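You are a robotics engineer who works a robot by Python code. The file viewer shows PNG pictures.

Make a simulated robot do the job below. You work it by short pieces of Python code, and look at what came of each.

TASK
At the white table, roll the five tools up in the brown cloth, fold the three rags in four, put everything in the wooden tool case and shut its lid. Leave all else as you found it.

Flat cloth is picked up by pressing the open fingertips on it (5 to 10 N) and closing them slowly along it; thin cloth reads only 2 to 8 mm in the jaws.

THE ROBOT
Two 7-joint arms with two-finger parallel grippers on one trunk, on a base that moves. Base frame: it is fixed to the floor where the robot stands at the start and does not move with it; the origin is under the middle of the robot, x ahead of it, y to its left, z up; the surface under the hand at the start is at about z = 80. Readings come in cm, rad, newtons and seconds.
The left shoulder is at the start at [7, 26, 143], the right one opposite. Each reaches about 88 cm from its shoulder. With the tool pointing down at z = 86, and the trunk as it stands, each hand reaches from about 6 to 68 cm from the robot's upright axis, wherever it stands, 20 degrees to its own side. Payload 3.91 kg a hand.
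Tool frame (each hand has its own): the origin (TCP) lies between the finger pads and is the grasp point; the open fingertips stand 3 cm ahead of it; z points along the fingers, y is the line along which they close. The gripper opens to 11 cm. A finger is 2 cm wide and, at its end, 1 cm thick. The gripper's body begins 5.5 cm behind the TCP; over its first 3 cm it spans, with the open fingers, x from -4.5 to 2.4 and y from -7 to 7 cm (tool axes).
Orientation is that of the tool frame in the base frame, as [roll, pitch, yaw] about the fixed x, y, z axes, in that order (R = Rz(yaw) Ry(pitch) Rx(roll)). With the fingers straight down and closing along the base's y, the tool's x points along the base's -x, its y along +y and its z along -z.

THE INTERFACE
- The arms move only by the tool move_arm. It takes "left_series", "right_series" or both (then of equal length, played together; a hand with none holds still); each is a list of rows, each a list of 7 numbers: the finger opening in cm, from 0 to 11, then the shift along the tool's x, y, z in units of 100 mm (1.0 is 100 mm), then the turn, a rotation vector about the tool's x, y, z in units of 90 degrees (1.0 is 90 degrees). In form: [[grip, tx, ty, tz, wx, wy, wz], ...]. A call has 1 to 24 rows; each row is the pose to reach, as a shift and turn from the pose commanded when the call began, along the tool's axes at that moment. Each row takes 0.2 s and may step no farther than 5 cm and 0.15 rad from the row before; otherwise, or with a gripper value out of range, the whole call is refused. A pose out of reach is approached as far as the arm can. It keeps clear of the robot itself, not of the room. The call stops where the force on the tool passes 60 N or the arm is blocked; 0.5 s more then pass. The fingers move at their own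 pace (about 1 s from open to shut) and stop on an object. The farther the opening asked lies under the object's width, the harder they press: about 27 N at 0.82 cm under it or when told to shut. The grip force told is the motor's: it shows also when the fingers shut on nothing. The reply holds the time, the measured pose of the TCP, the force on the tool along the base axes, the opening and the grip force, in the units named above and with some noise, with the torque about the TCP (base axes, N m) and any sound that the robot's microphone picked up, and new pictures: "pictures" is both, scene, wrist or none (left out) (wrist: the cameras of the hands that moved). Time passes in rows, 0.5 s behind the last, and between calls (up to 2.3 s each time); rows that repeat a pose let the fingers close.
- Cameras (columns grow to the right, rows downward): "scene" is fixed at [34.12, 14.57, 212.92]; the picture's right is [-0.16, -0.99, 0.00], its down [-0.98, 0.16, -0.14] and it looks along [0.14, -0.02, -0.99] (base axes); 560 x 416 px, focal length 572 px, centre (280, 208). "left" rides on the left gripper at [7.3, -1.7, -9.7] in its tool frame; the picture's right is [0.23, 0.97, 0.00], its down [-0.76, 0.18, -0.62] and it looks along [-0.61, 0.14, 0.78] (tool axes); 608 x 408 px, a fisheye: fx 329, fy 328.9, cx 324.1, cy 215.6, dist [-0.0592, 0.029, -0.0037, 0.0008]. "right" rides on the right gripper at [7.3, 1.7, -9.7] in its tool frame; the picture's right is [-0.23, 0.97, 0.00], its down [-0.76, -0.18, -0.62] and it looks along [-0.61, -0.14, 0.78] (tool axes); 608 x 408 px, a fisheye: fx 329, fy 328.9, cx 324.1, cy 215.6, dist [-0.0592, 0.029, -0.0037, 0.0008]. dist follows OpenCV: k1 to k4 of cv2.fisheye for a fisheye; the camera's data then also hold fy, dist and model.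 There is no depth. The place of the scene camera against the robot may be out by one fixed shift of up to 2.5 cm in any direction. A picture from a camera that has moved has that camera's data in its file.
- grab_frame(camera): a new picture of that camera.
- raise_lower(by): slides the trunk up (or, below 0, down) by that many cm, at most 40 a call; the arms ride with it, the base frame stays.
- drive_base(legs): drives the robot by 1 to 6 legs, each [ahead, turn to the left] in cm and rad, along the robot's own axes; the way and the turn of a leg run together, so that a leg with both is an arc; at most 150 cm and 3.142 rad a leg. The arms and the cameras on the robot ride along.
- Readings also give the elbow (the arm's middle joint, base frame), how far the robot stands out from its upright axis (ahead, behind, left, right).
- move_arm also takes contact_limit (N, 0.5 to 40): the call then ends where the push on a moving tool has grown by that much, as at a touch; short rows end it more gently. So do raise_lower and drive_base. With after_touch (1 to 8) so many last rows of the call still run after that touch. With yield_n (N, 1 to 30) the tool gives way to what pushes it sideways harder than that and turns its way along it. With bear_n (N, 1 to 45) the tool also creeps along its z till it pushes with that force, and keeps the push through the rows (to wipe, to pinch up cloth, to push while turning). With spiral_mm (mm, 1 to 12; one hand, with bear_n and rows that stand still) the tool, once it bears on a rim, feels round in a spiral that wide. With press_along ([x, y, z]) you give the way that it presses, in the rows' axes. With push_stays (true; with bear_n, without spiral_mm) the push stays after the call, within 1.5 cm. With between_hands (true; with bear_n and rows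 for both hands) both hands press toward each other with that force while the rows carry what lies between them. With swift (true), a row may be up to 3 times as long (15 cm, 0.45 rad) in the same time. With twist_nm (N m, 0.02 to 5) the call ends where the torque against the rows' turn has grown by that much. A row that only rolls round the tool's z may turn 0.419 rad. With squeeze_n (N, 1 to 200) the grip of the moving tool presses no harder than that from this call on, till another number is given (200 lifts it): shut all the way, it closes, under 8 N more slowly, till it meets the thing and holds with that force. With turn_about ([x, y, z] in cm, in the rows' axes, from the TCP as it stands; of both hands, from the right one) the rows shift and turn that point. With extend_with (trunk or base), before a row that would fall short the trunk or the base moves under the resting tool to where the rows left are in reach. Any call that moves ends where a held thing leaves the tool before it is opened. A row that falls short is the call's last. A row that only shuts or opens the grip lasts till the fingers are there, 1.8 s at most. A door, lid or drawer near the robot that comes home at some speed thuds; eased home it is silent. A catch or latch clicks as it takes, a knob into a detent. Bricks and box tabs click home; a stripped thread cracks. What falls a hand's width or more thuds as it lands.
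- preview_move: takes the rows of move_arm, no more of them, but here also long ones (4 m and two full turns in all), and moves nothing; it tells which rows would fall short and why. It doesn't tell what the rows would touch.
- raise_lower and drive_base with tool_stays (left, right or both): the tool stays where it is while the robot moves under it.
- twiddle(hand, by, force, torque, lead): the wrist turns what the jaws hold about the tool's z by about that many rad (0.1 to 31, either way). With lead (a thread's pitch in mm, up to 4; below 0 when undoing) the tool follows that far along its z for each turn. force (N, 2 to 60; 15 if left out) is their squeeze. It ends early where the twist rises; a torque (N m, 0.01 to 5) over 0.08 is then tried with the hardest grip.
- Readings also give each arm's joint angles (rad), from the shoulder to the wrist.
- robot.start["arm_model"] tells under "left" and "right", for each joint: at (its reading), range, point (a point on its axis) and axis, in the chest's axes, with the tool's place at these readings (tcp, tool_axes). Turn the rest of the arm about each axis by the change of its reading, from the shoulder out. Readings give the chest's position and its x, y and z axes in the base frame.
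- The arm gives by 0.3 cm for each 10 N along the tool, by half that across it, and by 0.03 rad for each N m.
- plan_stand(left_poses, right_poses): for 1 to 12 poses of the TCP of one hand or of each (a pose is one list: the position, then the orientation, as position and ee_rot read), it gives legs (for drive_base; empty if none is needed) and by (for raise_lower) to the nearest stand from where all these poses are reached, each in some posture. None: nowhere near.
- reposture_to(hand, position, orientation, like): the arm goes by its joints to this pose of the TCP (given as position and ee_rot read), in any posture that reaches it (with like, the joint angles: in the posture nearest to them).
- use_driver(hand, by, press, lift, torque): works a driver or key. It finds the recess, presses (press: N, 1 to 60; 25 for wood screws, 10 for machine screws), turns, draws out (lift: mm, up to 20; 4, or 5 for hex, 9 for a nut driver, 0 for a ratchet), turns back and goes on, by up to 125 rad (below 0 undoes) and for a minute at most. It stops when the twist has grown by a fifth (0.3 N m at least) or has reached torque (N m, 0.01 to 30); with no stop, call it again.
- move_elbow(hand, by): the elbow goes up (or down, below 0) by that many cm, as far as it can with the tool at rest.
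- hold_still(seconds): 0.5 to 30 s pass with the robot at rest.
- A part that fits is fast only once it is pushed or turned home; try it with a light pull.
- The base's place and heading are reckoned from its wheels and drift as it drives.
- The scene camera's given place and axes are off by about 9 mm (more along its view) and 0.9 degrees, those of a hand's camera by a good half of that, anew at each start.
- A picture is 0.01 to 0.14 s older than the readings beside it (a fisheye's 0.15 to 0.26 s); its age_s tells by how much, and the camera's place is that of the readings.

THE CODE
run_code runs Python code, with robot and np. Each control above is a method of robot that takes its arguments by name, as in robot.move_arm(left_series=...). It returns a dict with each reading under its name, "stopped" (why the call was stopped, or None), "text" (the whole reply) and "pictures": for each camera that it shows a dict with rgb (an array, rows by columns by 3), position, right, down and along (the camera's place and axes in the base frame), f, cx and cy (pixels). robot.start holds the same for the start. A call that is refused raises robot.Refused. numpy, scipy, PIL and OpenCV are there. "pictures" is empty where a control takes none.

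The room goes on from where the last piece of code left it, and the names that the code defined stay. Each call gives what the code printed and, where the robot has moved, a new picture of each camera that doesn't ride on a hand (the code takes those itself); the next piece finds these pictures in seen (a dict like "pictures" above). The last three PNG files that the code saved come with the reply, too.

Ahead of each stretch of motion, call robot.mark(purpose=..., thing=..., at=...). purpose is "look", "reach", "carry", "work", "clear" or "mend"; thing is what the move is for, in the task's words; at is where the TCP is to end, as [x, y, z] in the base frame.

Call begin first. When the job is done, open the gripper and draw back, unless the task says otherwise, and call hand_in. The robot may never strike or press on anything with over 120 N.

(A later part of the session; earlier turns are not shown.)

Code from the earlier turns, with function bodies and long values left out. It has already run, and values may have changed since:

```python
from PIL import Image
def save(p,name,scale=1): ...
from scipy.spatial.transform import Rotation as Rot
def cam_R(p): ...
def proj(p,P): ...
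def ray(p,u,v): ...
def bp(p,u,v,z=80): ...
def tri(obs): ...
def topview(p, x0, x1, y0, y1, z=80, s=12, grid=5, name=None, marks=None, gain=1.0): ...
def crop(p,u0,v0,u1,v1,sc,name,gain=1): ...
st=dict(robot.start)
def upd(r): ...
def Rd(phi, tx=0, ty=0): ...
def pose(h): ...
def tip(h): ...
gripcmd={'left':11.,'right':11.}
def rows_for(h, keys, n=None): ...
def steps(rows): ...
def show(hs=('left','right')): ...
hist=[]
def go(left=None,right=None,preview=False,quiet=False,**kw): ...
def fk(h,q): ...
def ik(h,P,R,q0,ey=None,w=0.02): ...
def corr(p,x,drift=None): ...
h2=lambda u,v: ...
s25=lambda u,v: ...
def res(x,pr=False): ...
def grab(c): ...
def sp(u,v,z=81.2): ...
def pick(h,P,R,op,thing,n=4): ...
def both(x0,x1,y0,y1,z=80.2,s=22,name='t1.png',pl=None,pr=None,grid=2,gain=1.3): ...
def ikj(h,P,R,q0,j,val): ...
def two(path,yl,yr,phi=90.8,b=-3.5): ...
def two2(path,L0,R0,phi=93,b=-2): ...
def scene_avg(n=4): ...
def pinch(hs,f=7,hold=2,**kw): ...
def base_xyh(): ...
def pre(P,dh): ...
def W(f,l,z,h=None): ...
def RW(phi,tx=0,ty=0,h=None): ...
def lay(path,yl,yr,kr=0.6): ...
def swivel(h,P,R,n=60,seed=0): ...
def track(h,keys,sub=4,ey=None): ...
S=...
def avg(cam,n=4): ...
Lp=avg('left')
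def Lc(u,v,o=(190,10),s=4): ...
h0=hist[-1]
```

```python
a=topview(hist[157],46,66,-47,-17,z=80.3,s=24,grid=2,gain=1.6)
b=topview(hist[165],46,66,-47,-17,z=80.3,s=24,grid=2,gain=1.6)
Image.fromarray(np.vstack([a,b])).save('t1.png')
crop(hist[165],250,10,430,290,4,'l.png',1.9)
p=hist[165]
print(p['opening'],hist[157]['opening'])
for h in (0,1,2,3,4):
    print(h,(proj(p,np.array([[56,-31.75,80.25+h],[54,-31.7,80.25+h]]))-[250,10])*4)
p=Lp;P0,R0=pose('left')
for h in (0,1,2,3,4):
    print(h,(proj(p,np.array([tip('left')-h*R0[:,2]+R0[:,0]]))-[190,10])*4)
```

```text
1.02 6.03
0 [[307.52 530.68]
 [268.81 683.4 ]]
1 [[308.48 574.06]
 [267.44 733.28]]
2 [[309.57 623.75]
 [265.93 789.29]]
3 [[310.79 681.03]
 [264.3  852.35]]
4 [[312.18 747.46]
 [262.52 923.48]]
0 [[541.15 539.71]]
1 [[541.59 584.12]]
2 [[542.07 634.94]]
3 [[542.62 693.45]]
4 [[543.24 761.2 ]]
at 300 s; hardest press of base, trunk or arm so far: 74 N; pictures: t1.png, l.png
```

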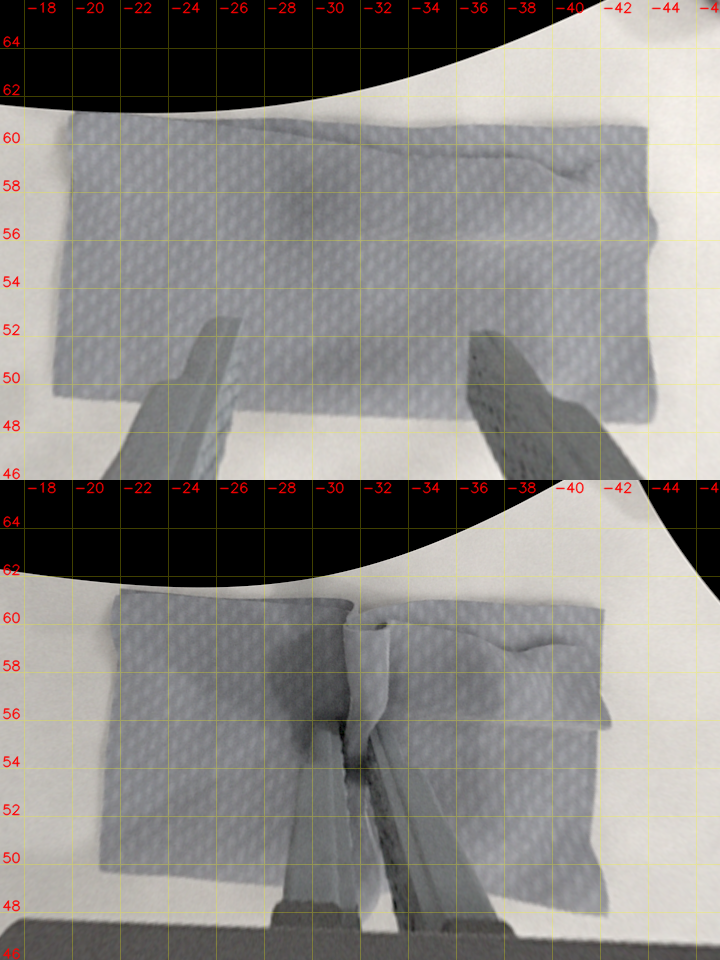

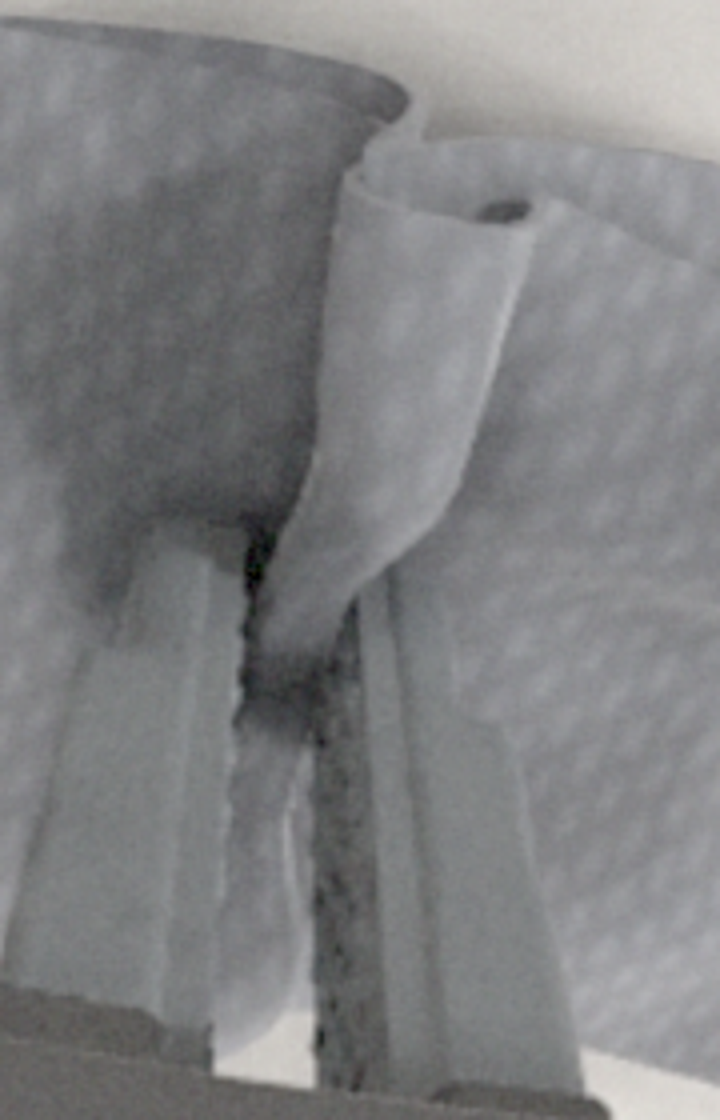

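```python
Rp=grab('right')
topview(Rp,50,92,-62,-20,z=80.3,s=18,grid=5,name='t1.png',gain=1.3)
print(st['stands out'],st['trunk travel left (down, up)'],st['chest position'],st['chest axes'],st['robot x, y, heading'])
for h in ('left','right'):
    p,r_,pts=fk(h,np.array(st[h+'_joint angles']));print(h,np.round(pts,1),p)
```

```text
[67.0, 28.0, 44.0, 34.0] [-94.0, 0.0] [12.09, -17.0, 142.98] [[0.9068, -0.4215, -0.0002], [0.4215, 0.9068, 0.0], [0.0002, -0.0001, 1.0]] [11.96, -16.62, -0.433]
left [[ 26.3  -2.9 143. ]
 [ 29.4   3.6 143. ]
 [ 33.8   5.5 132.7]
 [ 45.4   7.  108.7]
 [ 54.5 -14.6 109.4]
 [ 59.2 -20.3 111.6]
 [ 61.8 -20.3 106.7]] [ 68.08 -20.4   94.77]
right [[ 10.5 -37.  143. ]
 [  7.5 -43.5 143. ]
 [ 17.3 -48.8 140.8]
 [ 41.2 -58.5 134.2]
 [ 61.  -53.8 122.6]
 [ 61.8 -55.1 115. ]
 [ 61.8 -55.2 109.5]] [ 61.84 -55.24  96.01]
at 300 s; hardest press of base, trunk or arm so far: 74 N; pictures: t1.png
```

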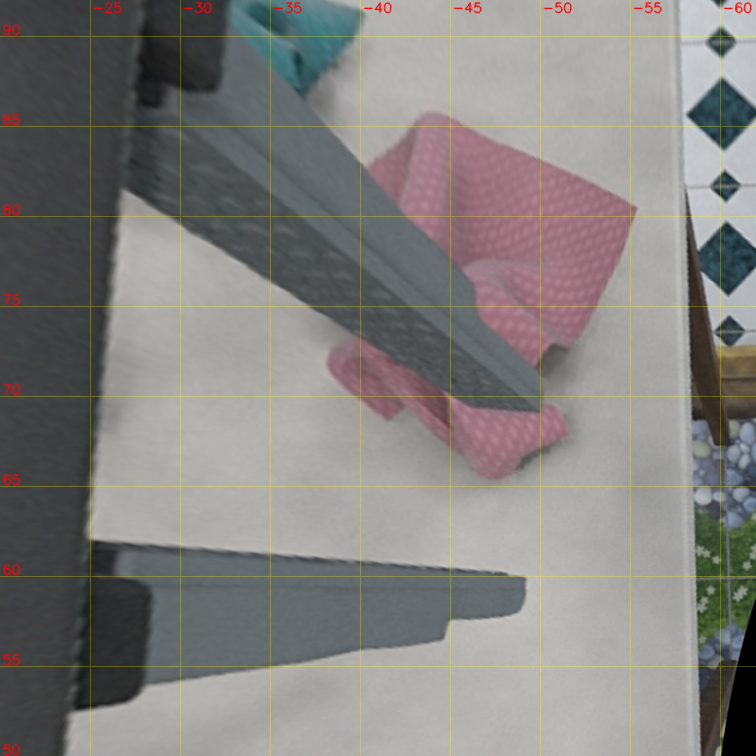

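```python
K=[(3,np.array([65.5,-20.5,90.2]),Rd(90,33,0),0),(6,np.array([60.5,-20.5,86.6]),Rd(90,38,0),0),(9,np.array([56,-20.5,83.2]),Rd(90,40,0),0),(12,np.array([53,-20.5,81.5]),Rd(90,40,0),0)]
track('left',K)
r=go(left=K,preview=True)
if 'every row is in reach' in r['text']:
    robot.mark(purpose='work',thing='grey rag',at=[51,-20.5,84])
    go(left=K)
    Lp=avg('left');Rp=grab('right');save(Lp,'l.png',1.5);save(Rp,'r.png',1.5);S=scene_avg();crop(S,330,60,530,220,5,'s.png',1.3)
```

```text
[ 65.5 -20.5  90.2] q [ 0.43  0.45 -1.22  1.76  0.51 -1.52 -0.45] e 0.00 elb [ 49.3   9.5 111.2]
[ 60.5 -20.5  86.6] q [ 0.64  0.43 -1.79  1.72  0.66 -1.54 -0.11] e 0.00 elb [ 53.6   6.8 114. ]
[ 56.  -20.5  83.2] q [ 0.68  0.33 -2.06  1.64  0.74 -1.58  0.08] e 0.00 elb [ 53.5   3.  113.6]
[ 53.  -20.5  81.5] q [ 0.67  0.27 -2.15  1.6   0.77 -1.6   0.15] e 0.00 elb [ 52.3   1.3 112.8]
12 rows [(np.float64(2.25), np.float64(0.035))] every row is in reach
t 302.9 12 rows; stopped: None ["left joints allow a turn about the tool's z of: [4.887, -3.491]", 'hardest press of base, trunk or arm so far: 74 N', 'stops so far: 1'] wall 8s
left tip [ 53.03 -20.45  81.51] F [0.1, -0.6, -0.3] open 0.34 grip 8.4 q [ 0.67  0.28 -2.14  1.61  0.72 -1.6   0.18] elb [52.5, 1.6, 112.9]
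at 303 s; hardest press of base, trunk or arm so far: 74 N; pictures: scene, l.png, r.png, s.png
```

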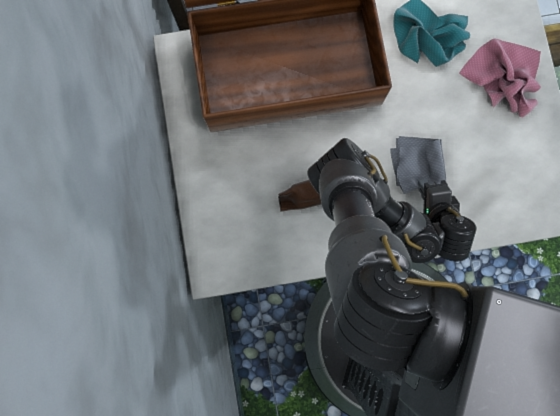

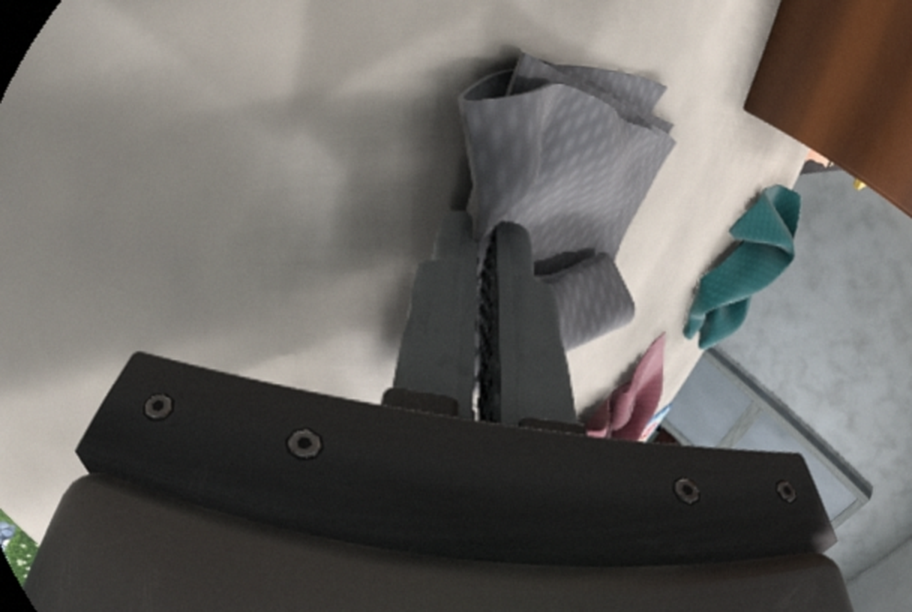

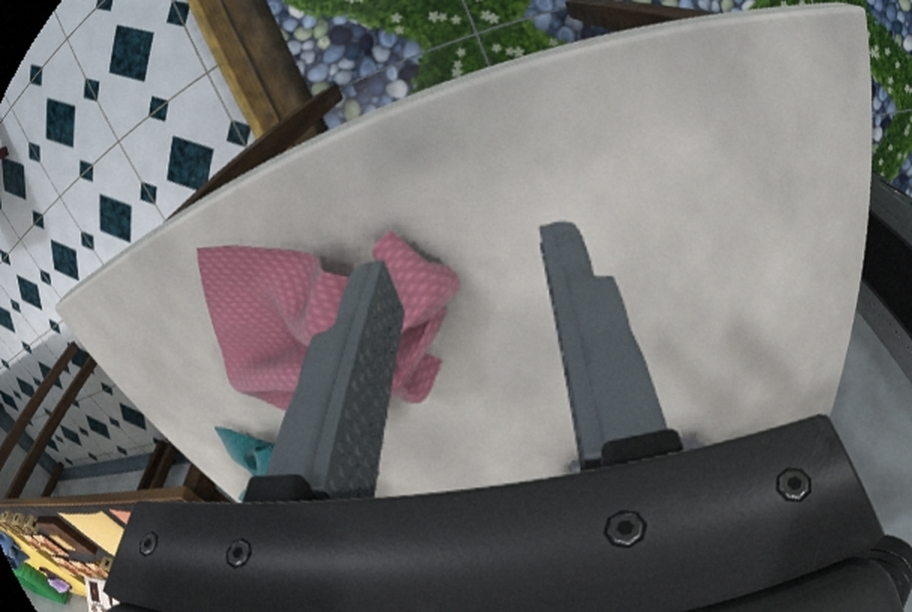

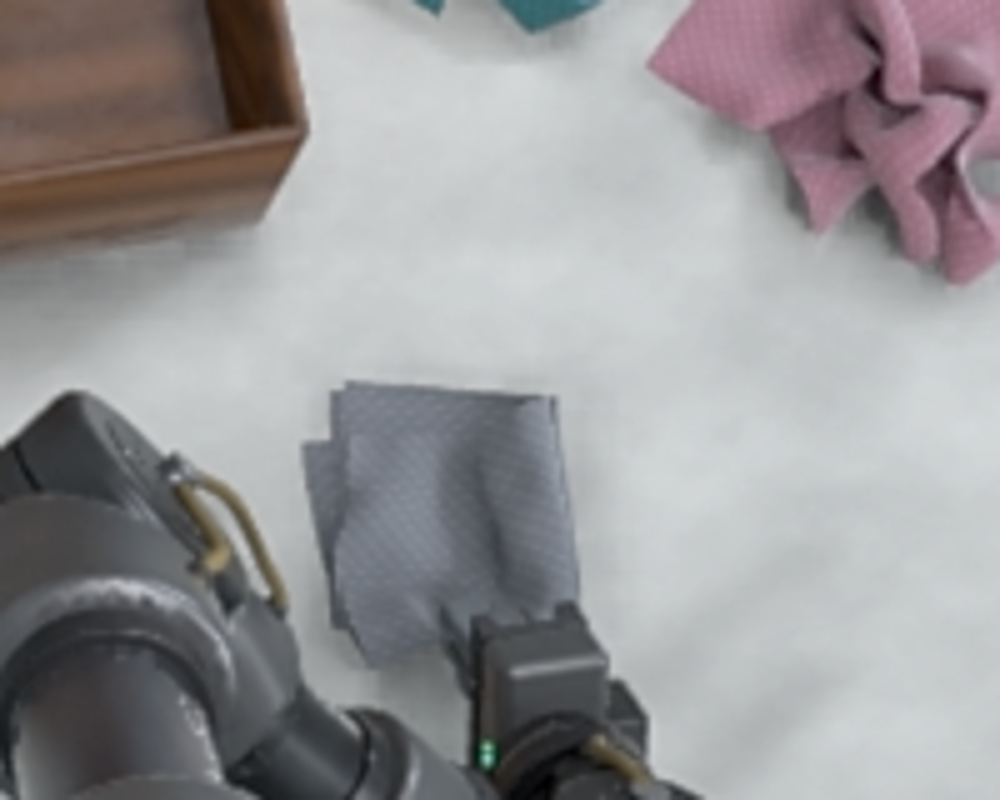

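```python
both(46,70,-32,-8,z=80.5,s=22,pl=Lp,pr=S,gain=1.4)
crop(S,250,230,560,416,3.5,'s.png',1.6)
idx=[i for i,p in enumerate(hist) if p['cam']!='scene' and p['along'][0]<-0.35]
print(idx[:40])
print([ (i,np.round(hist[i]['position']),np.round(hist[i]['along'],1)) for i in idx[::3]])
```

```text
[86, 87, 88, 89, 127, 129, 131, 157, 159, 165]
[(86, array([59., -2., 98.]), array([-0.5, -0.3, -0.8])), (89, array([58., -0., 97.]), array([-0.5, -0.4, -0.8])), (131, array([ 62., -42.,  93.]), array([-0.5, -0.4, -0.8])), (165, array([ 62., -30.,  93.]), array([-0.6, -0.1, -0.8]))]
at 303 s; hardest press of base, trunk or arm so far: 74 N; pictures: t1.png, s.png
```

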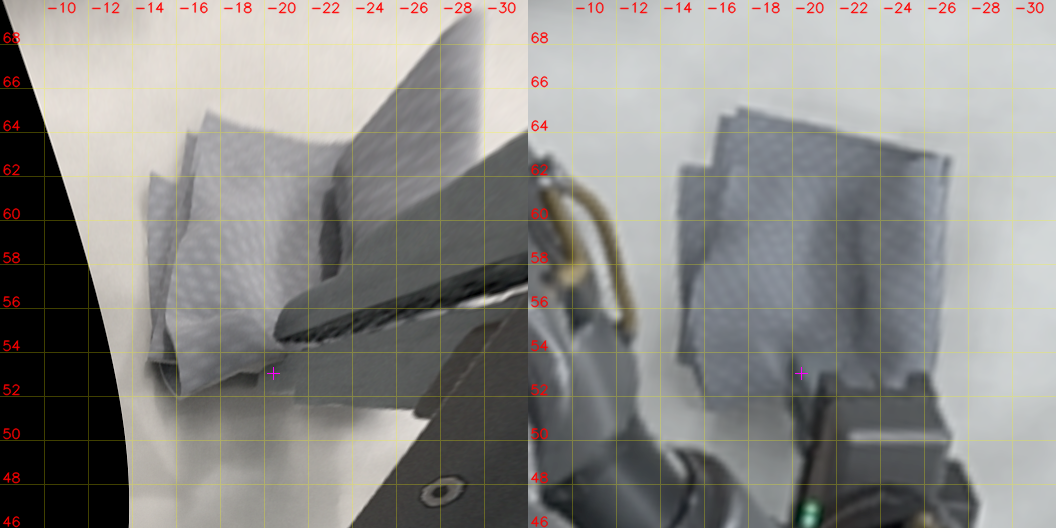

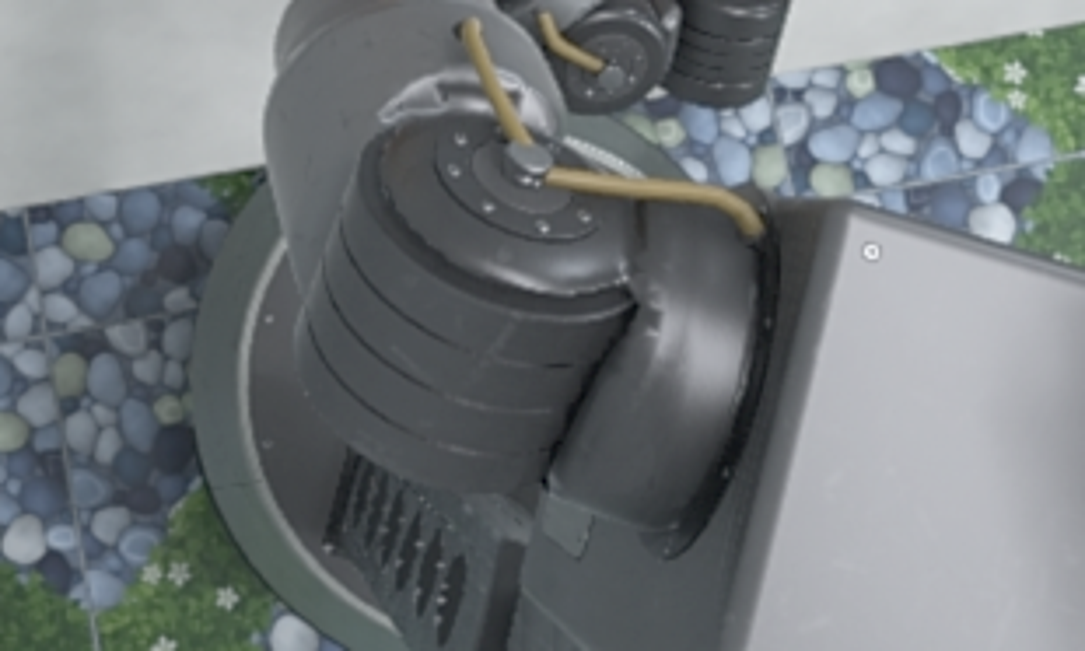

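```python
Image.fromarray(np.hstack([topview(p,62,90,-60,-30,z=80.2,s=20,grid=2,gain=1.3) for p in (S,Rp)])).save('t1.png')
def after(legs):
    c,h=base_xyh();c=c.copy();a=np.radians(h)
    for d,t in legs:
        for i in range(50):
            c+=d/50*np.array([np.cos(a+t/100),np.sin(a+t/100)]);a+=t/50
    return c,np.degrees(a)
def prel(P,R,legs):
    c0,h0=base_xyh();c1,h1=after(legs);Q=Rot.from_euler('z',h0-h1,degrees=True).as_matrix()
    return Q@(np.array(P,float)-[*c1,0])+[*c0,0],Q@R
legs=[[11,np.radians(-5)]];print(after(legs))
PL,RL=prel((76.3,-36.6,91),Rd(115,6,-8),legs);PR,RR=prel((77.9,-53.2,91),Rd(255,6,8),legs);print(PL,PR)
tl=tip('left')
KL=[(1,None,None,2.2),(2,None,None,2.2),(4,tl+[-2.8,0,1.3],None,2.4),(7,np.array([51,-22,89]),Rd(95,30,-2),3.5),(11,np.array([59,-26,92.5]),Rd(108,15,-6),4.4),(14,PL,RL,4.4)]
KR=[(7,None,None,4.4),(14,PR,RR,4.4)]
track('left',KL);track('right',KR)
r=go(left=KL,right=KR,preview=True)
```

```text
(array([ 21.84, -22.08]), np.float64(-29.930010955007372))
[ 67.6  -26.73  91.  ] [ 70.64 -43.13  91.  ]
[ 53.  -20.5  81.5] q [ 0.67  0.28 -2.14  1.61  0.72 -1.59  0.18] e 0.00 elb [ 52.4   1.6 112.9]
[ 53.  -20.5  81.5] q [ 0.67  0.28 -2.14  1.61  0.72 -1.59  0.18] e 0.00 elb [ 52.4   1.6 112.9]
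[ 50.2 -20.5  82.8] q [ 0.72  0.22 -2.26  1.68  0.75 -1.7   0.27] e 0.00 elb [ 53.1  -0.6 113.6]
[ 51. -22.  89.] q [ 0.7   0.35 -1.98  1.92  0.81 -1.74  0.04] e 0.00 elb [ 54.2   3.6 114.3]
[ 59.  -26.   92.5] q [ 0.32  0.2  -0.98  1.8   0.97 -1.73 -0.79] e 0.00 elb [ 43.7   2.5 107.9]
[ 67.6 -26.7  91. ] q [ 0.36 -0.08 -0.41  1.44  0.89 -1.66 -1.08] e 0.00 elb [ 42.1  -6.8 108.8]
[ 61.9 -55.2  93. ] q [ 1.38  0.05 -2.13  0.87 -1.    0.19  0.59] e 0.00 elb [ 41.3 -58.4 134.2]
[ 70.6 -43.1  91. ] q [ 1.23 -0.34 -2.57  0.29 -0.64  0.7   0.93] e 0.66 elb [ 42.7 -44.3 128.8]
14 rows [(np.float64(3.58), np.float64(0.101)), (np.float64(2.89), np.float64(0.039))] every row is in reach
at 303 s; hardest press of base, trunk or arm so far: 74 N; pictures: scene, t1.png
```

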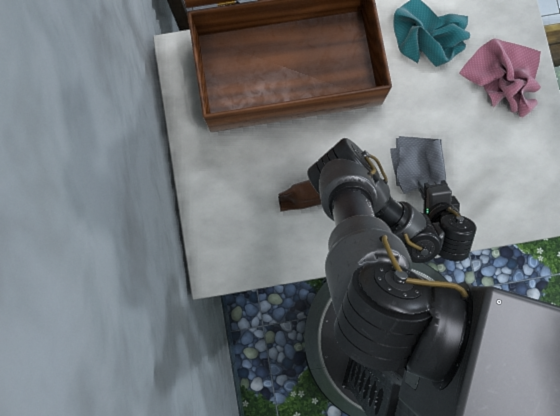

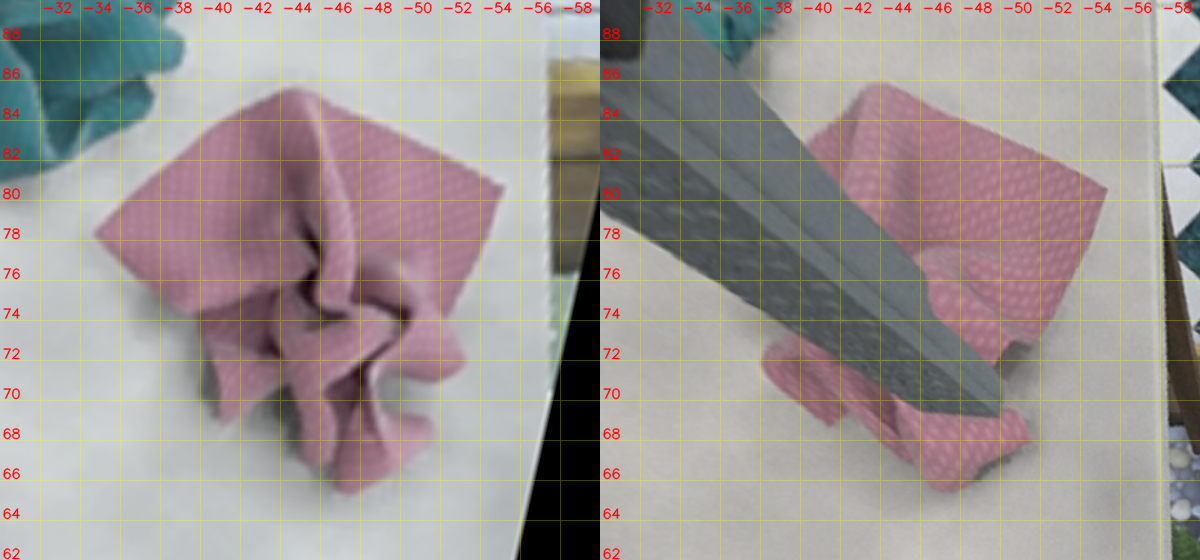

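```python
import contextlib
@contextlib.contextmanager
def at_base(c,h,z=143):
    o=(st['chest position'],st['chest axes']);a=np.radians(h)
    st['chest position']=[c[0],c[1],z];st['chest axes']=[[np.cos(a),np.sin(a),0],[-np.sin(a),np.cos(a),0],[0,0,1]]
    try: yield
    finally: st['chest position'],st['chest axes']=o
qLd=np.array([0.36,-0.08,-0.41,1.44,0.89,-1.66,-1.08]);qRu=np.array(st['right_joint angles']);qLu=np.array([1.38,0.05,-2.13,0.87,1.0,0.19,0.59])
def best(h,P,R,q0):
    q,e,el=ik(h,np.array(P)-3*R[:,2],R,q0);return 'q %s e %.2f elb %s'%(np.round(q,2),e,np.round(el))
for d,z in [(11,143),(14,143),(14,137),(14,131)]:
    c,h=after([[d,np.radians(-5)]]);print('---',d,z,np.round(c,1),round(h))
    with at_base(c,h,z):
        print('Rpinch',best('right',(78.9,-52.5,80),Rd(255,0,8),qRu))
        print('Lpinch',best('left',(77.3,-37.6,80),Rd(115,0,-8),qLd))
        print('Lhigh ',best('left',(72,-31,106),Rd(90,36,0),qLd))
        print('Rhigh ',best('right',(72,-52,106),Rd(270,25,0),qRu))
        print('Lnear ',best('left',(51,-31,90),Rd(90,25,0),qLd))
        print('Rnear ',best('right',(51,-52,90),Rd(270,20,0),qRu))
        print('Lteal ',best('left',(92,-39,80),Rd(90,0,0),qLd))
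        print('Rteal ',best('right',(90,-39,80),Rd(270,10,10),qRu))
```

```text
--- 11 143 [ 21.8 -22.1] -30
Rpinch q [ 1.07 -0.32 -2.57  0.25 -0.56  0.59  0.93] e 7.64 elb [ 48. -51. 124.]
Lpinch q [ 0.44 -0.25  0.07  0.95  0.48 -1.28 -1.05] e 0.00 elb [ 52. -20. 111.]
Lhigh  q [ 0.49  0.4  -0.99  2.15  0.   -2.01 -0.12] e 1.02 elb [ 63.  -2. 112.]
Rhigh  q [ 1.58  0.15 -1.96  1.61 -0.92 -0.36  0.89] e 0.00 elb [ 46. -69. 142.]
Lnear  q [ 0.54  0.25 -1.81  1.97  0.42 -1.93  0.29] e 0.00 elb [ 60.  -7. 111.]
Rnear  q [ 1.24  0.36 -2.18  1.96 -0.72 -0.83  0.84] e 0.00 elb [ 39. -74. 130.]
Lteal  q [ 0.9  -0.07 -0.06  0.18 -0.   -1.   -0.96] e 5.07 elb [ 67. -21. 122.]
Rteal  q [ 1.1  -0.4  -2.57  0.37 -0.32  0.38  0.88] e 13.55 elb [ 48. -49. 125.]
--- 14 143 [ 24.5 -23.5] -30
Rpinch q [ 1.06 -0.33 -2.57  0.26 -0.59  0.59  0.92] e 5.65 elb [ 50. -52. 124.]
Lpinch q [ 0.34 -0.25  0.01  1.1   0.55 -1.33 -1.1 ] e 0.00 elb [ 52. -20. 109.]
Lhigh  q [ 0.48  0.44 -1.06  2.22  0.   -2.01 -0.05] e 2.05 elb [ 66.  -1. 112.]
Rhigh  q [ 1.58  0.16 -1.95  1.73 -0.96 -0.42  0.98] e 0.00 elb [ 49. -71. 142.]
Lnear  q [ 0.53  0.24 -1.86  2.01  0.35 -1.96  0.42] e 0.00 elb [ 62.  -8. 110.]
Rnear  q [ 1.21  0.35 -2.19  2.03 -0.75 -0.91  0.9 ] e 0.00 elb [ 41. -75. 128.]
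Lteal  q [ 0.88 -0.08 -0.06  0.18 -0.   -1.02 -0.95] e 2.87 elb [ 69. -22. 121.]
Rteal  q [ 0.78 -0.4  -0.51  0.31 -0.33 -0.79 -1.15] e 11.07 elb [ 48. -48. 121.]
--- 14 137 [ 24.5 -23.5] -30
Rpinch q [ 1.16 -0.35 -2.57  0.29 -0.67  0.67  0.92] e 3.11 elb [ 52. -52. 121.]
Lpinch q [ 0.33 -0.19 -0.19  1.3   0.78 -1.56 -1.15] e 0.00 elb [ 53. -18. 103.]
Lhigh  q [ 1.53  0.29 -2.57  2.42  1.45 -2.01 -0.06] e 4.65 elb [ 80. -15. 133.]
Rhigh  q [ 1.7   0.17 -1.9   1.8  -1.04 -0.33  1.07] e 0.00 elb [ 48. -71. 141.]
Lnear  q [ 0.38  0.3  -1.55  2.16  0.   -2.01  0.46] e 2.79 elb [ 60.  -4. 103.]
Rnear  q [ 1.36  0.3  -2.18  2.2  -0.98 -0.88  1.22] e 0.00 elb [ 44. -75. 128.]
Lteal  q [ 0.95 -0.08 -0.05  0.19  0.01 -1.15 -0.96] e 0.00 elb [ 70. -23. 118.]
Rteal  q [ 1.19 -0.4  -2.37  0.47 -0.5   0.33  0.77] e 9.57 elb [ 53. -50. 122.]
--- 14 131 [ 24.5 -23.5] -30
Rpinch q [ 1.27 -0.37 -2.57  0.34 -0.75  0.75  0.93] e 1.02 elb [ 53. -52. 118.]
Lpinch q [ 0.37 -0.06 -0.41  1.47  0.89 -1.8  -1.07] e 0.00 elb [ 56. -16.  97.]
Lhigh  q [ 1.64  0.32 -2.57  2.51  1.47 -2.01 -0.08] e 6.57 elb [ 80. -14. 131.]
Rhigh  q [ 1.81  0.18 -1.84  1.84 -1.11 -0.23  1.12] e 0.00 elb [ 48. -71. 139.]
Lnear  q [ 0.37  0.35 -1.47  2.3   0.   -2.01  0.38] e 6.60 elb [60. -3. 97.]
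Rnear  q [ 1.55  0.22 -2.2   2.35 -1.07 -0.79  1.49] e 0.00 elb [ 47. -73. 129.]
Lteal  q [ 0.8  -0.11 -0.08  0.71  0.38 -1.51 -1.3 ] e 0.00 elb [ 66. -23. 107.]
Rteal  q [ 1.29 -0.4  -2.29  0.53 -0.6   0.34  0.76] e 7.76 elb [ 54. -51. 120.]
at 303 s; hardest press of base, trunk or arm so far: 74 N; pictures: none, as the robot has not moved
```

```python
for d,t in [(14,0),(14,5),(15,10)]:
    c,h=after([[d,np.radians(t)]]);print('---',d,t,np.round(c,1),round(h))
    for z in (143,137,131):
        with at_base(c,h,z):
            print(z,'Rpinch',best('right',(78.9,-52.5,80),Rd(255,0,8),qRu))
            print(z,'Lpinch',best('left',(77.3,-37.6,80),Rd(115,0,-8),qLd))
    with at_base(c,h,143):
        print('Lhigh ',best('left',(74,-31,106),Rd(90,40,0),qLd))
        print('Lnear ',best('left',(53,-31,90),Rd(90,25,-6),qLd))
        print('Lplace',best('left',(65,-31,80),Rd(90,0,-6),qLd))
        print('Rplace',best('right',(65,-52,80),Rd(270,0,6),qRu))
        print('RM    ',best('right',(62,-41.5,80),Rd(180,0,0),qRu))
```

```text
--- 14 0 [ 24.8 -22.9] -25
143 Rpinch q [ 1.06 -0.26 -2.57  0.26 -0.58  0.62  0.95] e 3.72 elb [ 52. -52. 123.]
143 Lpinch q [ 0.39 -0.3  -0.04  0.97  0.51 -1.28 -1.05] e 0.00 elb [ 52. -20. 111.]
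137 Rpinch q [ 1.16 -0.27 -2.57  0.29 -0.67  0.7   0.94] e 1.15 elb [ 54. -52. 120.]
137 Lpinch q [ 0.38 -0.26 -0.22  1.18  0.72 -1.51 -1.12] e 0.00 elb [ 53. -18. 104.]
131 Rpinch q [ 1.3  -0.22 -2.33  0.47 -0.89  0.57  0.8 ] e 0.00 elb [ 56. -55. 119.]
131 Lpinch q [ 0.42 -0.15 -0.44  1.36  0.86 -1.75 -1.08] e 0.00 elb [ 55. -16.  98.]
Lhigh  q [ 0.61  0.37 -1.19  2.12  0.   -2.01 -0.02] e 0.58 elb [ 66.  -2. 114.]
Lnear  q [ 0.62  0.24 -1.96  2.    0.44 -1.82  0.35] e 0.00 elb [ 63.  -5. 112.]
Lplace q [ 0.01 -0.15 -0.39  1.5   0.62 -1.47 -1.36] e 0.00 elb [ 42. -10. 106.]
Rplace q [ 1.13  0.09 -2.14  1.05 -0.78 -0.03  0.61] e 0.00 elb [ 50. -64. 125.]
RM     q [ 0.92 -0.02 -1.76  1.09 -1.1  -0.49  2.19] e 0.00 elb [ 49. -58. 120.]
--- 14 5 [ 25.  -22.4] -20
143 Rpinch q [ 1.05 -0.18 -2.57  0.25 -0.57  0.65  0.97] e 1.82 elb [ 54. -52. 122.]
143 Lpinch q [ 0.46 -0.35 -0.09  0.82  0.45 -1.21 -0.99] e 0.00 elb [ 53. -19. 113.]
137 Rpinch q [ 1.19 -0.13 -2.36  0.42 -0.78  0.55  0.82] e 0.00 elb [ 57. -54. 121.]
137 Lpinch q [ 0.43 -0.33 -0.25  1.06  0.66 -1.45 -1.08] e 0.00 elb [ 53. -18. 106.]
131 Rpinch q [ 1.31  0.01 -2.03  0.72 -1.    0.28  0.74] e 0.00 elb [ 58. -59. 120.]
131 Lpinch q [ 0.46 -0.25 -0.45  1.24  0.81 -1.68 -1.08] e 0.00 elb [ 54. -17. 100.]
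Lhigh  q [ 0.75  0.29 -1.4   2.04  0.22 -2.   -0.12] e 0.00 elb [ 67.  -2. 116.]
Lnear  q [ 0.63  0.16 -1.98  1.95  0.54 -1.8   0.21] e 0.00 elb [ 61.  -4. 112.]
Lplace q [ 0.05 -0.18 -0.46  1.42  0.59 -1.45 -1.35] e 0.00 elb [ 42. -10. 106.]
Rplace q [ 1.13  0.22 -2.13  1.19 -0.75 -0.09  0.66] e 0.00 elb [ 52. -66. 126.]
RM     q [ 0.92  0.09 -1.76  1.22 -1.09 -0.52  2.29] e 0.00 elb [ 51. -60. 120.]
--- 15 10 [ 26.2 -22.1] -15
143 Rpinch q [ 1.07 -0.04 -2.35  0.38 -0.69  0.51  0.83] e 0.00 elb [ 58. -54. 123.]
143 Lpinch q [ 0.5  -0.4  -0.16  0.7   0.39 -1.17 -0.92] e 0.00 elb [ 54. -18. 114.]
137 Rpinch q [ 1.21  0.14 -2.02  0.78 -0.9   0.2   0.75] e 0.00 elb [ 59. -60. 122.]
137 Lpinch q [ 0.45 -0.39 -0.3   0.97  0.62 -1.4  -1.05] e 0.00 elb [ 53. -18. 107.]
131 Rpinch q [ 1.33  0.23 -1.97  1.02 -0.98  0.14  0.85] e 0.00 elb [ 60. -64. 121.]
131 Lpinch q [ 0.47 -0.33 -0.48  1.16  0.78 -1.64 -1.07] e 0.00 elb [ 54. -17. 101.]
Lhigh  q [ 0.79  0.2  -1.48  1.99  0.29 -1.98 -0.17] e 0.00 elb [ 67.  -2. 117.]
Lnear  q [ 0.62  0.09 -2.02  1.9   0.6  -1.79  0.12] e 0.00 elb [ 60.  -4. 111.]
Lplace q [ 0.07 -0.22 -0.54  1.36  0.58 -1.43 -1.33] e 0.00 elb [ 42.  -9. 107.]
Rplace q [ 1.13  0.36 -2.13  1.34 -0.71 -0.17  0.72] e 0.00 elb [ 54. -68. 126.]
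RM     q [ 0.91  0.21 -1.78  1.37 -1.08 -0.55  2.39] e 0.00 elb [ 53. -61. 120.]
at 303 s; hardest press of base, trunk or arm so far: 74 N; pictures: none, as the robot has not moved
```

```python
legs=[[15,np.radians(10)]];print(after(legs))
PL,RL=prel((76.0,-36.4,92),Rd(115,8,-9),legs);PR,RR=prel((77.6,-53.2,92),Rd(255,8,8),legs);print(PL,PR)
tl=tip('left')
KL=[(1,None,None,2.2),(2,None,None,2.2),(4,tl+[-2.8,0,1.3],None,2.4),(7,np.array([50,-23,88.5]),Rd(94,30,-2),3.5),(11,np.array([54.5,-33,92.5]),Rd(101,15,-8),4.4),(14,PL,RL,4.4)]
KR=[(7,None,None,4.4),(14,PR,RR,4.4)]
track('left',KL);track('right',KR)
r=go(left=KL,right=KR,preview=True)
if 'every row is in reach' in r['text']:
    robot.mark(purpose='clear',thing='grey rag',at=list(PL+[0,0,3]))
    go(left=KL,right=KR)
    S=scene_avg();crop(S,330,60,530,220,5,'s.png',1.3)
```

```text
(array([ 26.16, -22.12]), np.float64(-14.93001095500735))
[ 58.68 -39.73  92.  ] [ 57.34 -56.55  92.  ]
[ 53.  -20.5  81.5] q [ 0.67  0.28 -2.14  1.61  0.72 -1.59  0.18] e 0.00 elb [ 52.4   1.6 112.9]
[ 53.  -20.5  81.5] q [ 0.67  0.28 -2.14  1.61  0.72 -1.59  0.18] e 0.00 elb [ 52.4   1.6 112.9]
[ 50.2 -20.5  82.8] q [ 0.72  0.22 -2.26  1.68  0.75 -1.7   0.27] e 0.00 elb [ 53.1  -0.6 113.6]
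[ 50.  -23.   88.5] q [ 0.69  0.32 -1.98  1.89  0.79 -1.74  0.05] e 0.00 elb [ 53.6   2.4 113.8]
[ 54.5 -33.   92.5] q [ 0.35  0.08 -1.09  1.72  0.83 -1.7  -0.67] e 0.00 elb [ 42.6  -2.  107.9]
[ 58.7 -39.7  92. ] q [ 0.36 -0.23 -0.63  1.38  0.69 -1.6  -0.9 ] e 0.00 elb [ 38.7 -12.1 109.7]
[ 61.9 -55.2  93. ] q [ 1.38  0.05 -2.13  0.87 -1.    0.19  0.59] e 0.00 elb [ 41.3 -58.4 134.2]
[ 57.3 -56.6  92. ] q [ 1.32  0.38 -1.95  1.3  -0.86 -0.08  0.92] e 0.00 elb [ 34.2 -68.5 132.9]
14 rows [(np.float64(3.42), np.float64(0.085)), (np.float64(1.07), np.float64(0.079))] left hand would fall short: row 13, 14 (row 13: the arm would meet the robot's body; short by 1.0 cm and 0.017 rad; another posture of the arm reaches the last pose; with extend_with the robot looks for a place from which the rows are in reach)
at 303 s; hardest press of base, trunk or arm so far: 74 N; pictures: scene
```

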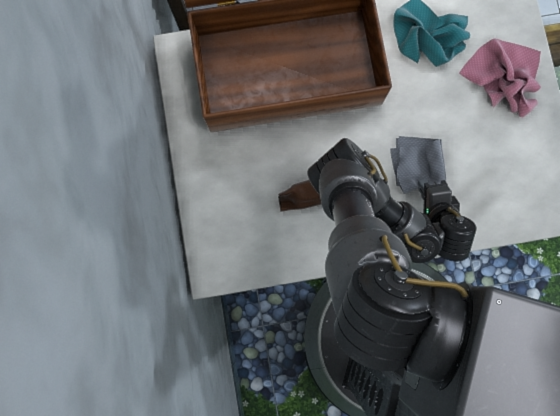

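```python
def pv(L=None,R=None):
    a={}
    for h,ks in (('left',L),('right',R)):
        if ks:
            p0,R0=pose(h);rows=[]
            for P,Rm in ks:
                d=R0.T@(np.array(P,float)-3*Rm[:,2]-p0)
                rows.append([float(gripcmd[h])]+list(map(float,d/10))+list(map(float,Rot.from_matrix(R0.T@Rm).as_rotvec()/(np.pi/2))))
            a[h+'_series']=rows
    return robot.preview_move(**a)['text']
via=(np.array([50,-23,90.]),Rd(94,30,-2))
viaR=(tip('right'),pose('right')[1])
for nm,(pl,rl,pr,rr) in {
 'right away':((76,-36.4,92),Rd(115,8,-9),(70,-70,95),Rd(255,8,8)),
 'lean15':((76,-36.4,92),Rd(115,8,-15),(77.6,-53.2,92),Rd(255,8,12)),
 'lean20':((76,-36.4,92),Rd(110,8,-20),(77.6,-53.2,92),Rd(260,8,15)),
 }.items():
    print(nm,pv([via,prel(pl,rl,legs)],[viaR,prel(pr,rr,legs)]))
for t in (10,5,0):
  lg=[[15,np.radians(t)]]
  for ty in (8,14,20):
    print(t,ty,pv([via,prel((76,-36.4,92),Rd(115,8,-ty),lg),prel((77.3,-37.6,86),Rd(115,0,-ty),lg)],[viaR,prel((77.6,-53.2,92),Rd(255,8,10),lg),prel((78.9,-52.5,86),Rd(255,0,10),lg)])[:200])
```

```text
right away left hand would fall short: row 2 (row 2: the arm would meet the robot's body; short by 2.9 cm and 0.07 rad; another posture of the arm reaches the last pose; with extend_with the robot looks for a place from which the rows are in reach)
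lean15 left hand would fall short: row 2 (row 2: the arm would meet the robot's body; short by 3.8 cm and 0.105 rad; another posture of the arm reaches the last pose; with extend_with the robot looks for a place from which the rows are in reach)
lean20 every row is in reach
10 8 left hand would fall short: row 2, 3 (row 2: the arm would meet the robot's body; short by 2.7 cm and 0.07 rad; another posture of the arm reaches the last pose; with extend_with the robot looks for a
10 14 left hand would fall short: row 2 (row 2: the arm would meet the robot's body; short by 3.6 cm and 0.105 rad; another posture of the arm reaches the last pose; with extend_with the robot looks for a p
10 20 every row is in reach
5 8 left hand would fall short: row 3 (row 3: the arm would meet the robot's body; short by 6.3 cm and 0.14 rad; another posture of the arm reaches the last pose; with extend_with the robot looks for a pl
5 14 left hand would fall short: row 2, 3 (row 2: the arm would meet the robot's body; short by 1.6 cm and 0.052 rad; another posture of the arm reaches the last pose; with extend_with the robot looks for 
5 20 every row is in reach
0 8 every row is in reach
0 14 left hand would fall short: row 3 (row 3: the arm would meet the robot's body; short by 5.7 cm and 0.122 rad; another posture of the arm reaches the last pose; with extend_with the robot looks for a p
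0 20 left hand would fall short: row 2, 3 (row 2: the arm would meet the robot's body; short by 1.9 cm and 0.087 rad; another posture of the arm reaches the last pose; with extend_with the robot looks for
at 303 s; hardest press of base, trunk or arm so far: 74 N; pictures: scene
```

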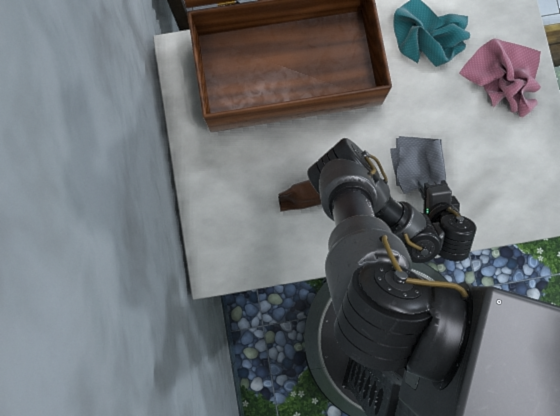

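```python
qLu=np.array([1.3,0.1,-2.2,1.0,-1.0,0.2,0.6])
c,h=after(legs)
with at_base(c,h,143):
    for nm,P,R in [('appr',(76,-36.4,92),Rd(115,8,-9)),('pinch',(77.3,-37.6,80),Rd(115,0,-8)),('high',(74,-31,106),Rd(90,25,-5)),('near',(53,-31,90),Rd(90,20,-5)),('place',(65,-31,80),Rd(90,0,-5))]:
        o=swivel('left',P,R,n=50);print(nm,len(o))
        if len(o):
            o=o[np.argsort(o[:,2])];print(o[::max(1,len(o)//7)]);print(o[-1])
```

```text
appr 19
[[ 51.21 -11.37 109.12   0.33  -0.2   -0.55   1.43   0.23  -1.6   -0.53]
 [ 53.31 -11.49 109.96   0.38  -0.21  -0.33   1.36  -0.8   -1.59   0.3 ]
 [ 62.65  -9.68 114.87   0.66  -0.07  -0.67   1.17  -1.45  -1.23   1.23]
 [ 66.02  -8.46 117.52   0.78  -0.    -0.94   1.19  -1.41  -1.01   1.42]
 [ 69.32  -7.94 121.21   0.93   0.05  -1.26   1.22  -1.32  -0.77   1.6 ]
 [ 71.72  -8.41 125.19   1.08   0.05  -1.55   1.26  -1.19  -0.57   1.76]
 [ 72.55  -8.94 127.1    1.15   0.05  -1.68   1.28  -1.13  -0.49   1.83]
 [ 73.72 -10.82 131.48   1.29   0.    -1.97   1.33  -0.96  -0.32   2.  ]
 [ 73.38 -15.24 137.54   1.48  -0.13  -2.37   1.38  -0.66  -0.13   2.27]
 [ 72.67 -17.06 139.24   1.54  -0.2   -2.5    1.4   -0.55  -0.08   2.36]]
[ 72.67 -17.06 139.24   1.54  -0.2   -2.5    1.4   -0.55  -0.08   2.36]
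pinch 23
[[ 56.81 -14.19 112.88   0.52  -0.25  -0.38   0.73  -0.25  -1.2   -0.19]
 [ 60.88 -13.36 115.15   0.65  -0.18  -0.6    0.6   -0.64  -1.03   0.31]
 [ 61.21 -13.41 115.42   0.66  -0.18  -0.62   0.58  -0.67  -1.01   0.35]
 [ 64.14 -15.66 119.46   0.83  -0.2   -1.05   0.39  -0.86  -0.64   0.76]
 [ 64.3  -17.41 120.99   0.89  -0.23  -1.29   0.31  -0.9   -0.43   0.93]
 [ 64.51 -17.76 121.53   0.93  -0.4    1.6    0.04   0.89   0.11  -2.18]
 [ 65.91 -18.32 123.83   1.06  -0.26  -2.28   0.54  -0.72   0.2    1.77]
 [ 66.61 -18.84 125.4    1.13  -0.29  -2.56   0.65  -0.53   0.3    2.05]]
[ 66.62 -18.86 125.43   1.13  -0.29  -2.57   0.65  -0.53   0.3    2.06]
high 22
[[ 50.48  -9.38 108.21   0.29  -0.16  -0.48   1.98  -0.6   -2.    -0.29]
 [ 49.41 -10.8  108.35   0.27  -0.21  -0.41   1.97  -0.73  -2.01  -0.25]
 [ 63.    -1.79 113.26   0.64   0.16  -1.19   1.98   0.58  -1.99  -0.67]
 [ 75.35 -11.36 140.57   1.53  -0.    -1.9    1.91  -1.47  -0.55   2.23]
 [ 75.35 -11.36 140.57   1.53  -0.    -1.9    1.91  -1.47  -0.55   2.23]
 [ 75.35 -11.36 140.57   1.53  -0.    -1.9    1.91  -1.47  -0.55   2.23]
 [ 71.1  -18.13 151.69   1.87  -0.23  -2.37   1.96  -0.91  -0.39   2.37]
 [ 67.11 -22.13 154.83   1.99  -0.38  -2.57   1.98  -0.65  -0.34   2.44]]
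[ 67.11 -22.13 154.83   1.99  -0.38  -2.57   1.98  -0.65  -0.34   2.44]
near 14
[[ 42.09  -2.72 105.33   0.04  -0.02  -0.9    1.86  -1.21  -1.85   0.76]
 [ 40.54  -3.91 105.4    0.    -0.06  -0.83   1.84  -1.35  -1.88   0.81]
 [ 45.36  -0.63 105.53   0.12   0.06  -1.07   1.89  -0.88  -1.81   0.62]
 [ 51.51   1.07 106.96   0.3    0.16  -1.42   1.92  -0.2   -1.77   0.31]
 [ 52.53   0.99 107.31   0.33   0.16  -1.49   1.92  -0.08  -1.76   0.25]
 [ 54.05   0.63 107.9    0.38   0.16  -1.59   1.92   0.11  -1.76   0.16]
 [ 55.98  -0.31 108.79   0.45   0.15  -1.72   1.92   0.37  -1.77   0.04]]
[ 57.03  -1.1  109.36   0.5    0.14  -1.8    1.91   0.52  -1.78  -0.03]
place 19
[[ 43.64  -6.9  106.14   0.09  -0.14  -0.55   1.39   0.1   -1.47  -0.85]
 [ 51.83  -4.8  107.57   0.29  -0.02  -0.62   1.26  -1.03  -1.33   0.31]
 [ 53.96  -4.51 108.33   0.35   0.    -0.71   1.23  -1.11  -1.25   0.48]
 [ 57.96  -4.08 110.2    0.48   0.06  -0.94   1.21  -1.19  -1.08   0.74]
 [ 62.73  -4.29 113.41   0.65   0.1   -1.29   1.22  -1.16  -0.84   1.01]
 [ 65.05  -4.94 115.51   0.75   0.1   -1.48   1.23  -1.11  -0.72   1.14]
 [ 68.53  -7.3  119.94   0.94   0.06  -1.85   1.27  -0.97  -0.49   1.39]
 [ 68.84  -7.67 120.47   0.96   0.05  -1.9    1.28  -0.95  -0.47   1.41]
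 [ 70.57 -12.04 125.48   1.14  -0.07  -2.29   1.32  -0.73  -0.28   1.68]
 [ 70.25 -16.14 128.83   1.25  -0.19  -2.57   1.35  -0.53  -0.17   1.89]]
[ 70.25 -16.14 128.83   1.25  -0.19  -2.57   1.35  -0.53  -0.17   1.89]
at 303 s; hardest press of base, trunk or arm so far: 74 N; pictures: none, as the robot has not moved
```

```python
legs=[[14.5,np.radians(1)]];print(after(legs))
def T(P,R,dz=0): return prel(np.array(P,float)+[0,0,dz],R,legs)
for dz in (7,10):
  L=[via,T((66,-32,93),Rd(105,15,-8)),T((76.3,-36.8,91),Rd(115,4,-8)),T((77.3,-37.6,80),Rd(115,0,-8),dz),T((77,-34,92),Rd(100,18,-6)),T((74,-31,106),Rd(90,42,-3)),T((64,-31,96),Rd(90,33,-5)),T((53,-31,90),Rd(90,27,-6)),T((60,-31,88),Rd(90,12,-6)),T((65,-31,80),Rd(90,0,-6))]
  R_=[viaR,T((72,-54,93),Rd(260,4,6)),T((77.9,-53,91),Rd(255,4,8)),T((78.9,-52.5,80),Rd(255,0,8),dz),T((77,-52,92),Rd(265,15,6)),T((74,-52,106),Rd(270,28,3)),T((64,-52,96),Rd(270,24,5)),T((53,-52,90),Rd(270,20,6)),T((60,-52,88),Rd(270,10,6)),T((65,-52,80),Rd(270,0,6))]
  print(dz,pv(L,R_))
```

```text
(array([ 25.28, -23.01]), np.float64(-23.93001095500743))
7 left hand would fall short: row 4, 6, 7, 8 (row 4: the arm would meet the robot's body; short by 3.6 cm and 0.052 rad; another posture of the arm reaches the last pose; with extend_with the robot looks for a place from which the rows are in reach)
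10 left hand would fall short: row 4, 6, 7, 8 (row 4: the arm would meet the robot's body; short by 1.4 cm and 0.052 rad; another posture of the arm reaches the last pose; with extend_with the robot looks for a place from which the rows are in reach)
at 303 s; hardest press of base, trunk or arm so far: 74 N; pictures: scene
```

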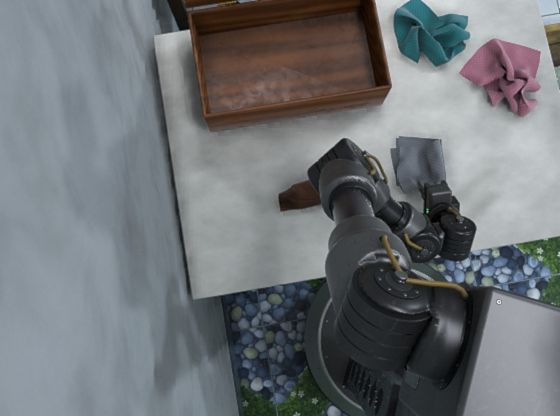

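```python
far=[viaR]+[(np.array([50,-75,95.]),Rd(265,0,0))]*9
dz=10
L=[via,T((66,-32,93),Rd(105,15,-8)),T((76.3,-36.8,91),Rd(115,4,-8)),T((77.3,-37.6,80),Rd(115,0,-8),dz),T((77,-34,92),Rd(100,18,-6)),T((74,-31,106),Rd(90,42,-3)),T((64,-31,96),Rd(90,33,-5)),T((53,-31,90),Rd(90,27,-6)),T((60,-31,88),Rd(90,12,-6)),T((65,-31,80),Rd(90,0,-6))]
print(pv(L,far))
for lg in ([[12,np.radians(-8)]],[[0,np.radians(-35)],[15,0],[0,np.radians(45)]],[[0,np.radians(-30)],[14,0],[0,np.radians(35)]]):
  legs=lg;print(after(legs))
  for dz in (6,12):
    L=[via,T((66,-32,93),Rd(105,15,-8)),T((76.3,-36.8,91),Rd(115,4,-8)),T((77.3,-37.6,80),Rd(115,0,-8),dz),T((77,-34,92),Rd(100,18,-6)),T((74,-31,106),Rd(90,40,-3)),T((64,-31,96),Rd(90,30,-5)),T((53,-31,90),Rd(90,22,-6)),T((60,-31,88),Rd(90,12,-6)),T((65,-31,80),Rd(90,0,-6))]
    R_=[viaR,T((72,-54,93),Rd(260,4,6)),T((76.9,-53,91),Rd(255,10,8)),T((78.9,-52.5,80),Rd(255,0,8),dz),T((77,-52,92),Rd(265,15,6)),T((74,-52,106),Rd(270,28,3)),T((64,-52,96),Rd(270,24,5)),T((53,-52,90),Rd(270,20,6)),T((60,-52,88),Rd(270,10,6)),T((65,-52,80),Rd(270,0,6))]
    print(dz,pv(L,R_)[:400])
```

```text
left hand would fall short: row 4, 6, 7, 8 (row 4: the arm would meet the robot's body; short by 1.4 cm and 0.052 rad; another posture of the arm reaches the last pose; with extend_with the robot looks for a place from which the rows are in reach)
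(array([ 22.57, -22.81]), np.float64(-32.930010955007425))
6 left hand would fall short: row 6, 7, 8 (row 6: the arm would meet the robot's body; short by 7.9 cm and 0.227 rad; another posture of the arm reaches the last pose; with extend_with the robot looks for a place from which the rows are in reach)
right hand would fall short: row 4, 5 (row 4: joint 2, 3 at its end (1 is at the shoulder); short by 4.8 cm and 0.14 rad; another posture of the arm reache
12 left hand would fall short: row 6, 7, 8 (row 6: the arm would meet the robot's body; short by 7.9 cm and 0.227 rad; another posture of the arm reaches the last pose; with extend_with the robot looks for a place from which the rows are in reach)
right hand would fall short: row 4, 5 (row 4: the arm would meet the robot's body; short by 2.3 cm and 0.14 rad; another posture of the arm reaches the las
(array([ 19.6 , -29.99]), np.float64(-14.930010955007344))
6 left hand would fall short: row 3, 4, 6, 7 (row 3: the arm would meet the robot's body; short by 2.5 cm and 0.052 rad; another posture of the arm reaches the last pose; with extend_with the robot looks for a place from which the rows are in reach)
12 left hand would fall short: row 3, 4, 6, 7 (row 3: the arm would meet the robot's body; short by 2.5 cm and 0.052 rad; another posture of the arm reaches the last pose; with extend_with the robot looks for a place from which the rows are in reach)
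(array([ 20.12, -28.47]), np.float64(-19.930010955007358))
6 left hand would fall short: row 6, 7 (row 6: the arm would meet the robot's body; short by 3.4 cm and 0.105 rad; another posture of the arm reaches the last pose; with extend_with the robot looks for a place from which the rows are in reach)
right hand would fall short: row 4, 6 (row 4: the arm is stretched; short by 1.1 cm and 0.035 rad; another posture of the arm reaches the last pose; with exte
12 left hand would fall short: row 6, 7 (row 6: the arm would meet the robot's body; short by 3.9 cm and 0.122 rad; another posture of the arm reaches the last pose; with extend_with the robot looks for a place from which the rows are in reach)
at 303 s; hardest press of base, trunk or arm so far: 74 N; pictures: scene
```

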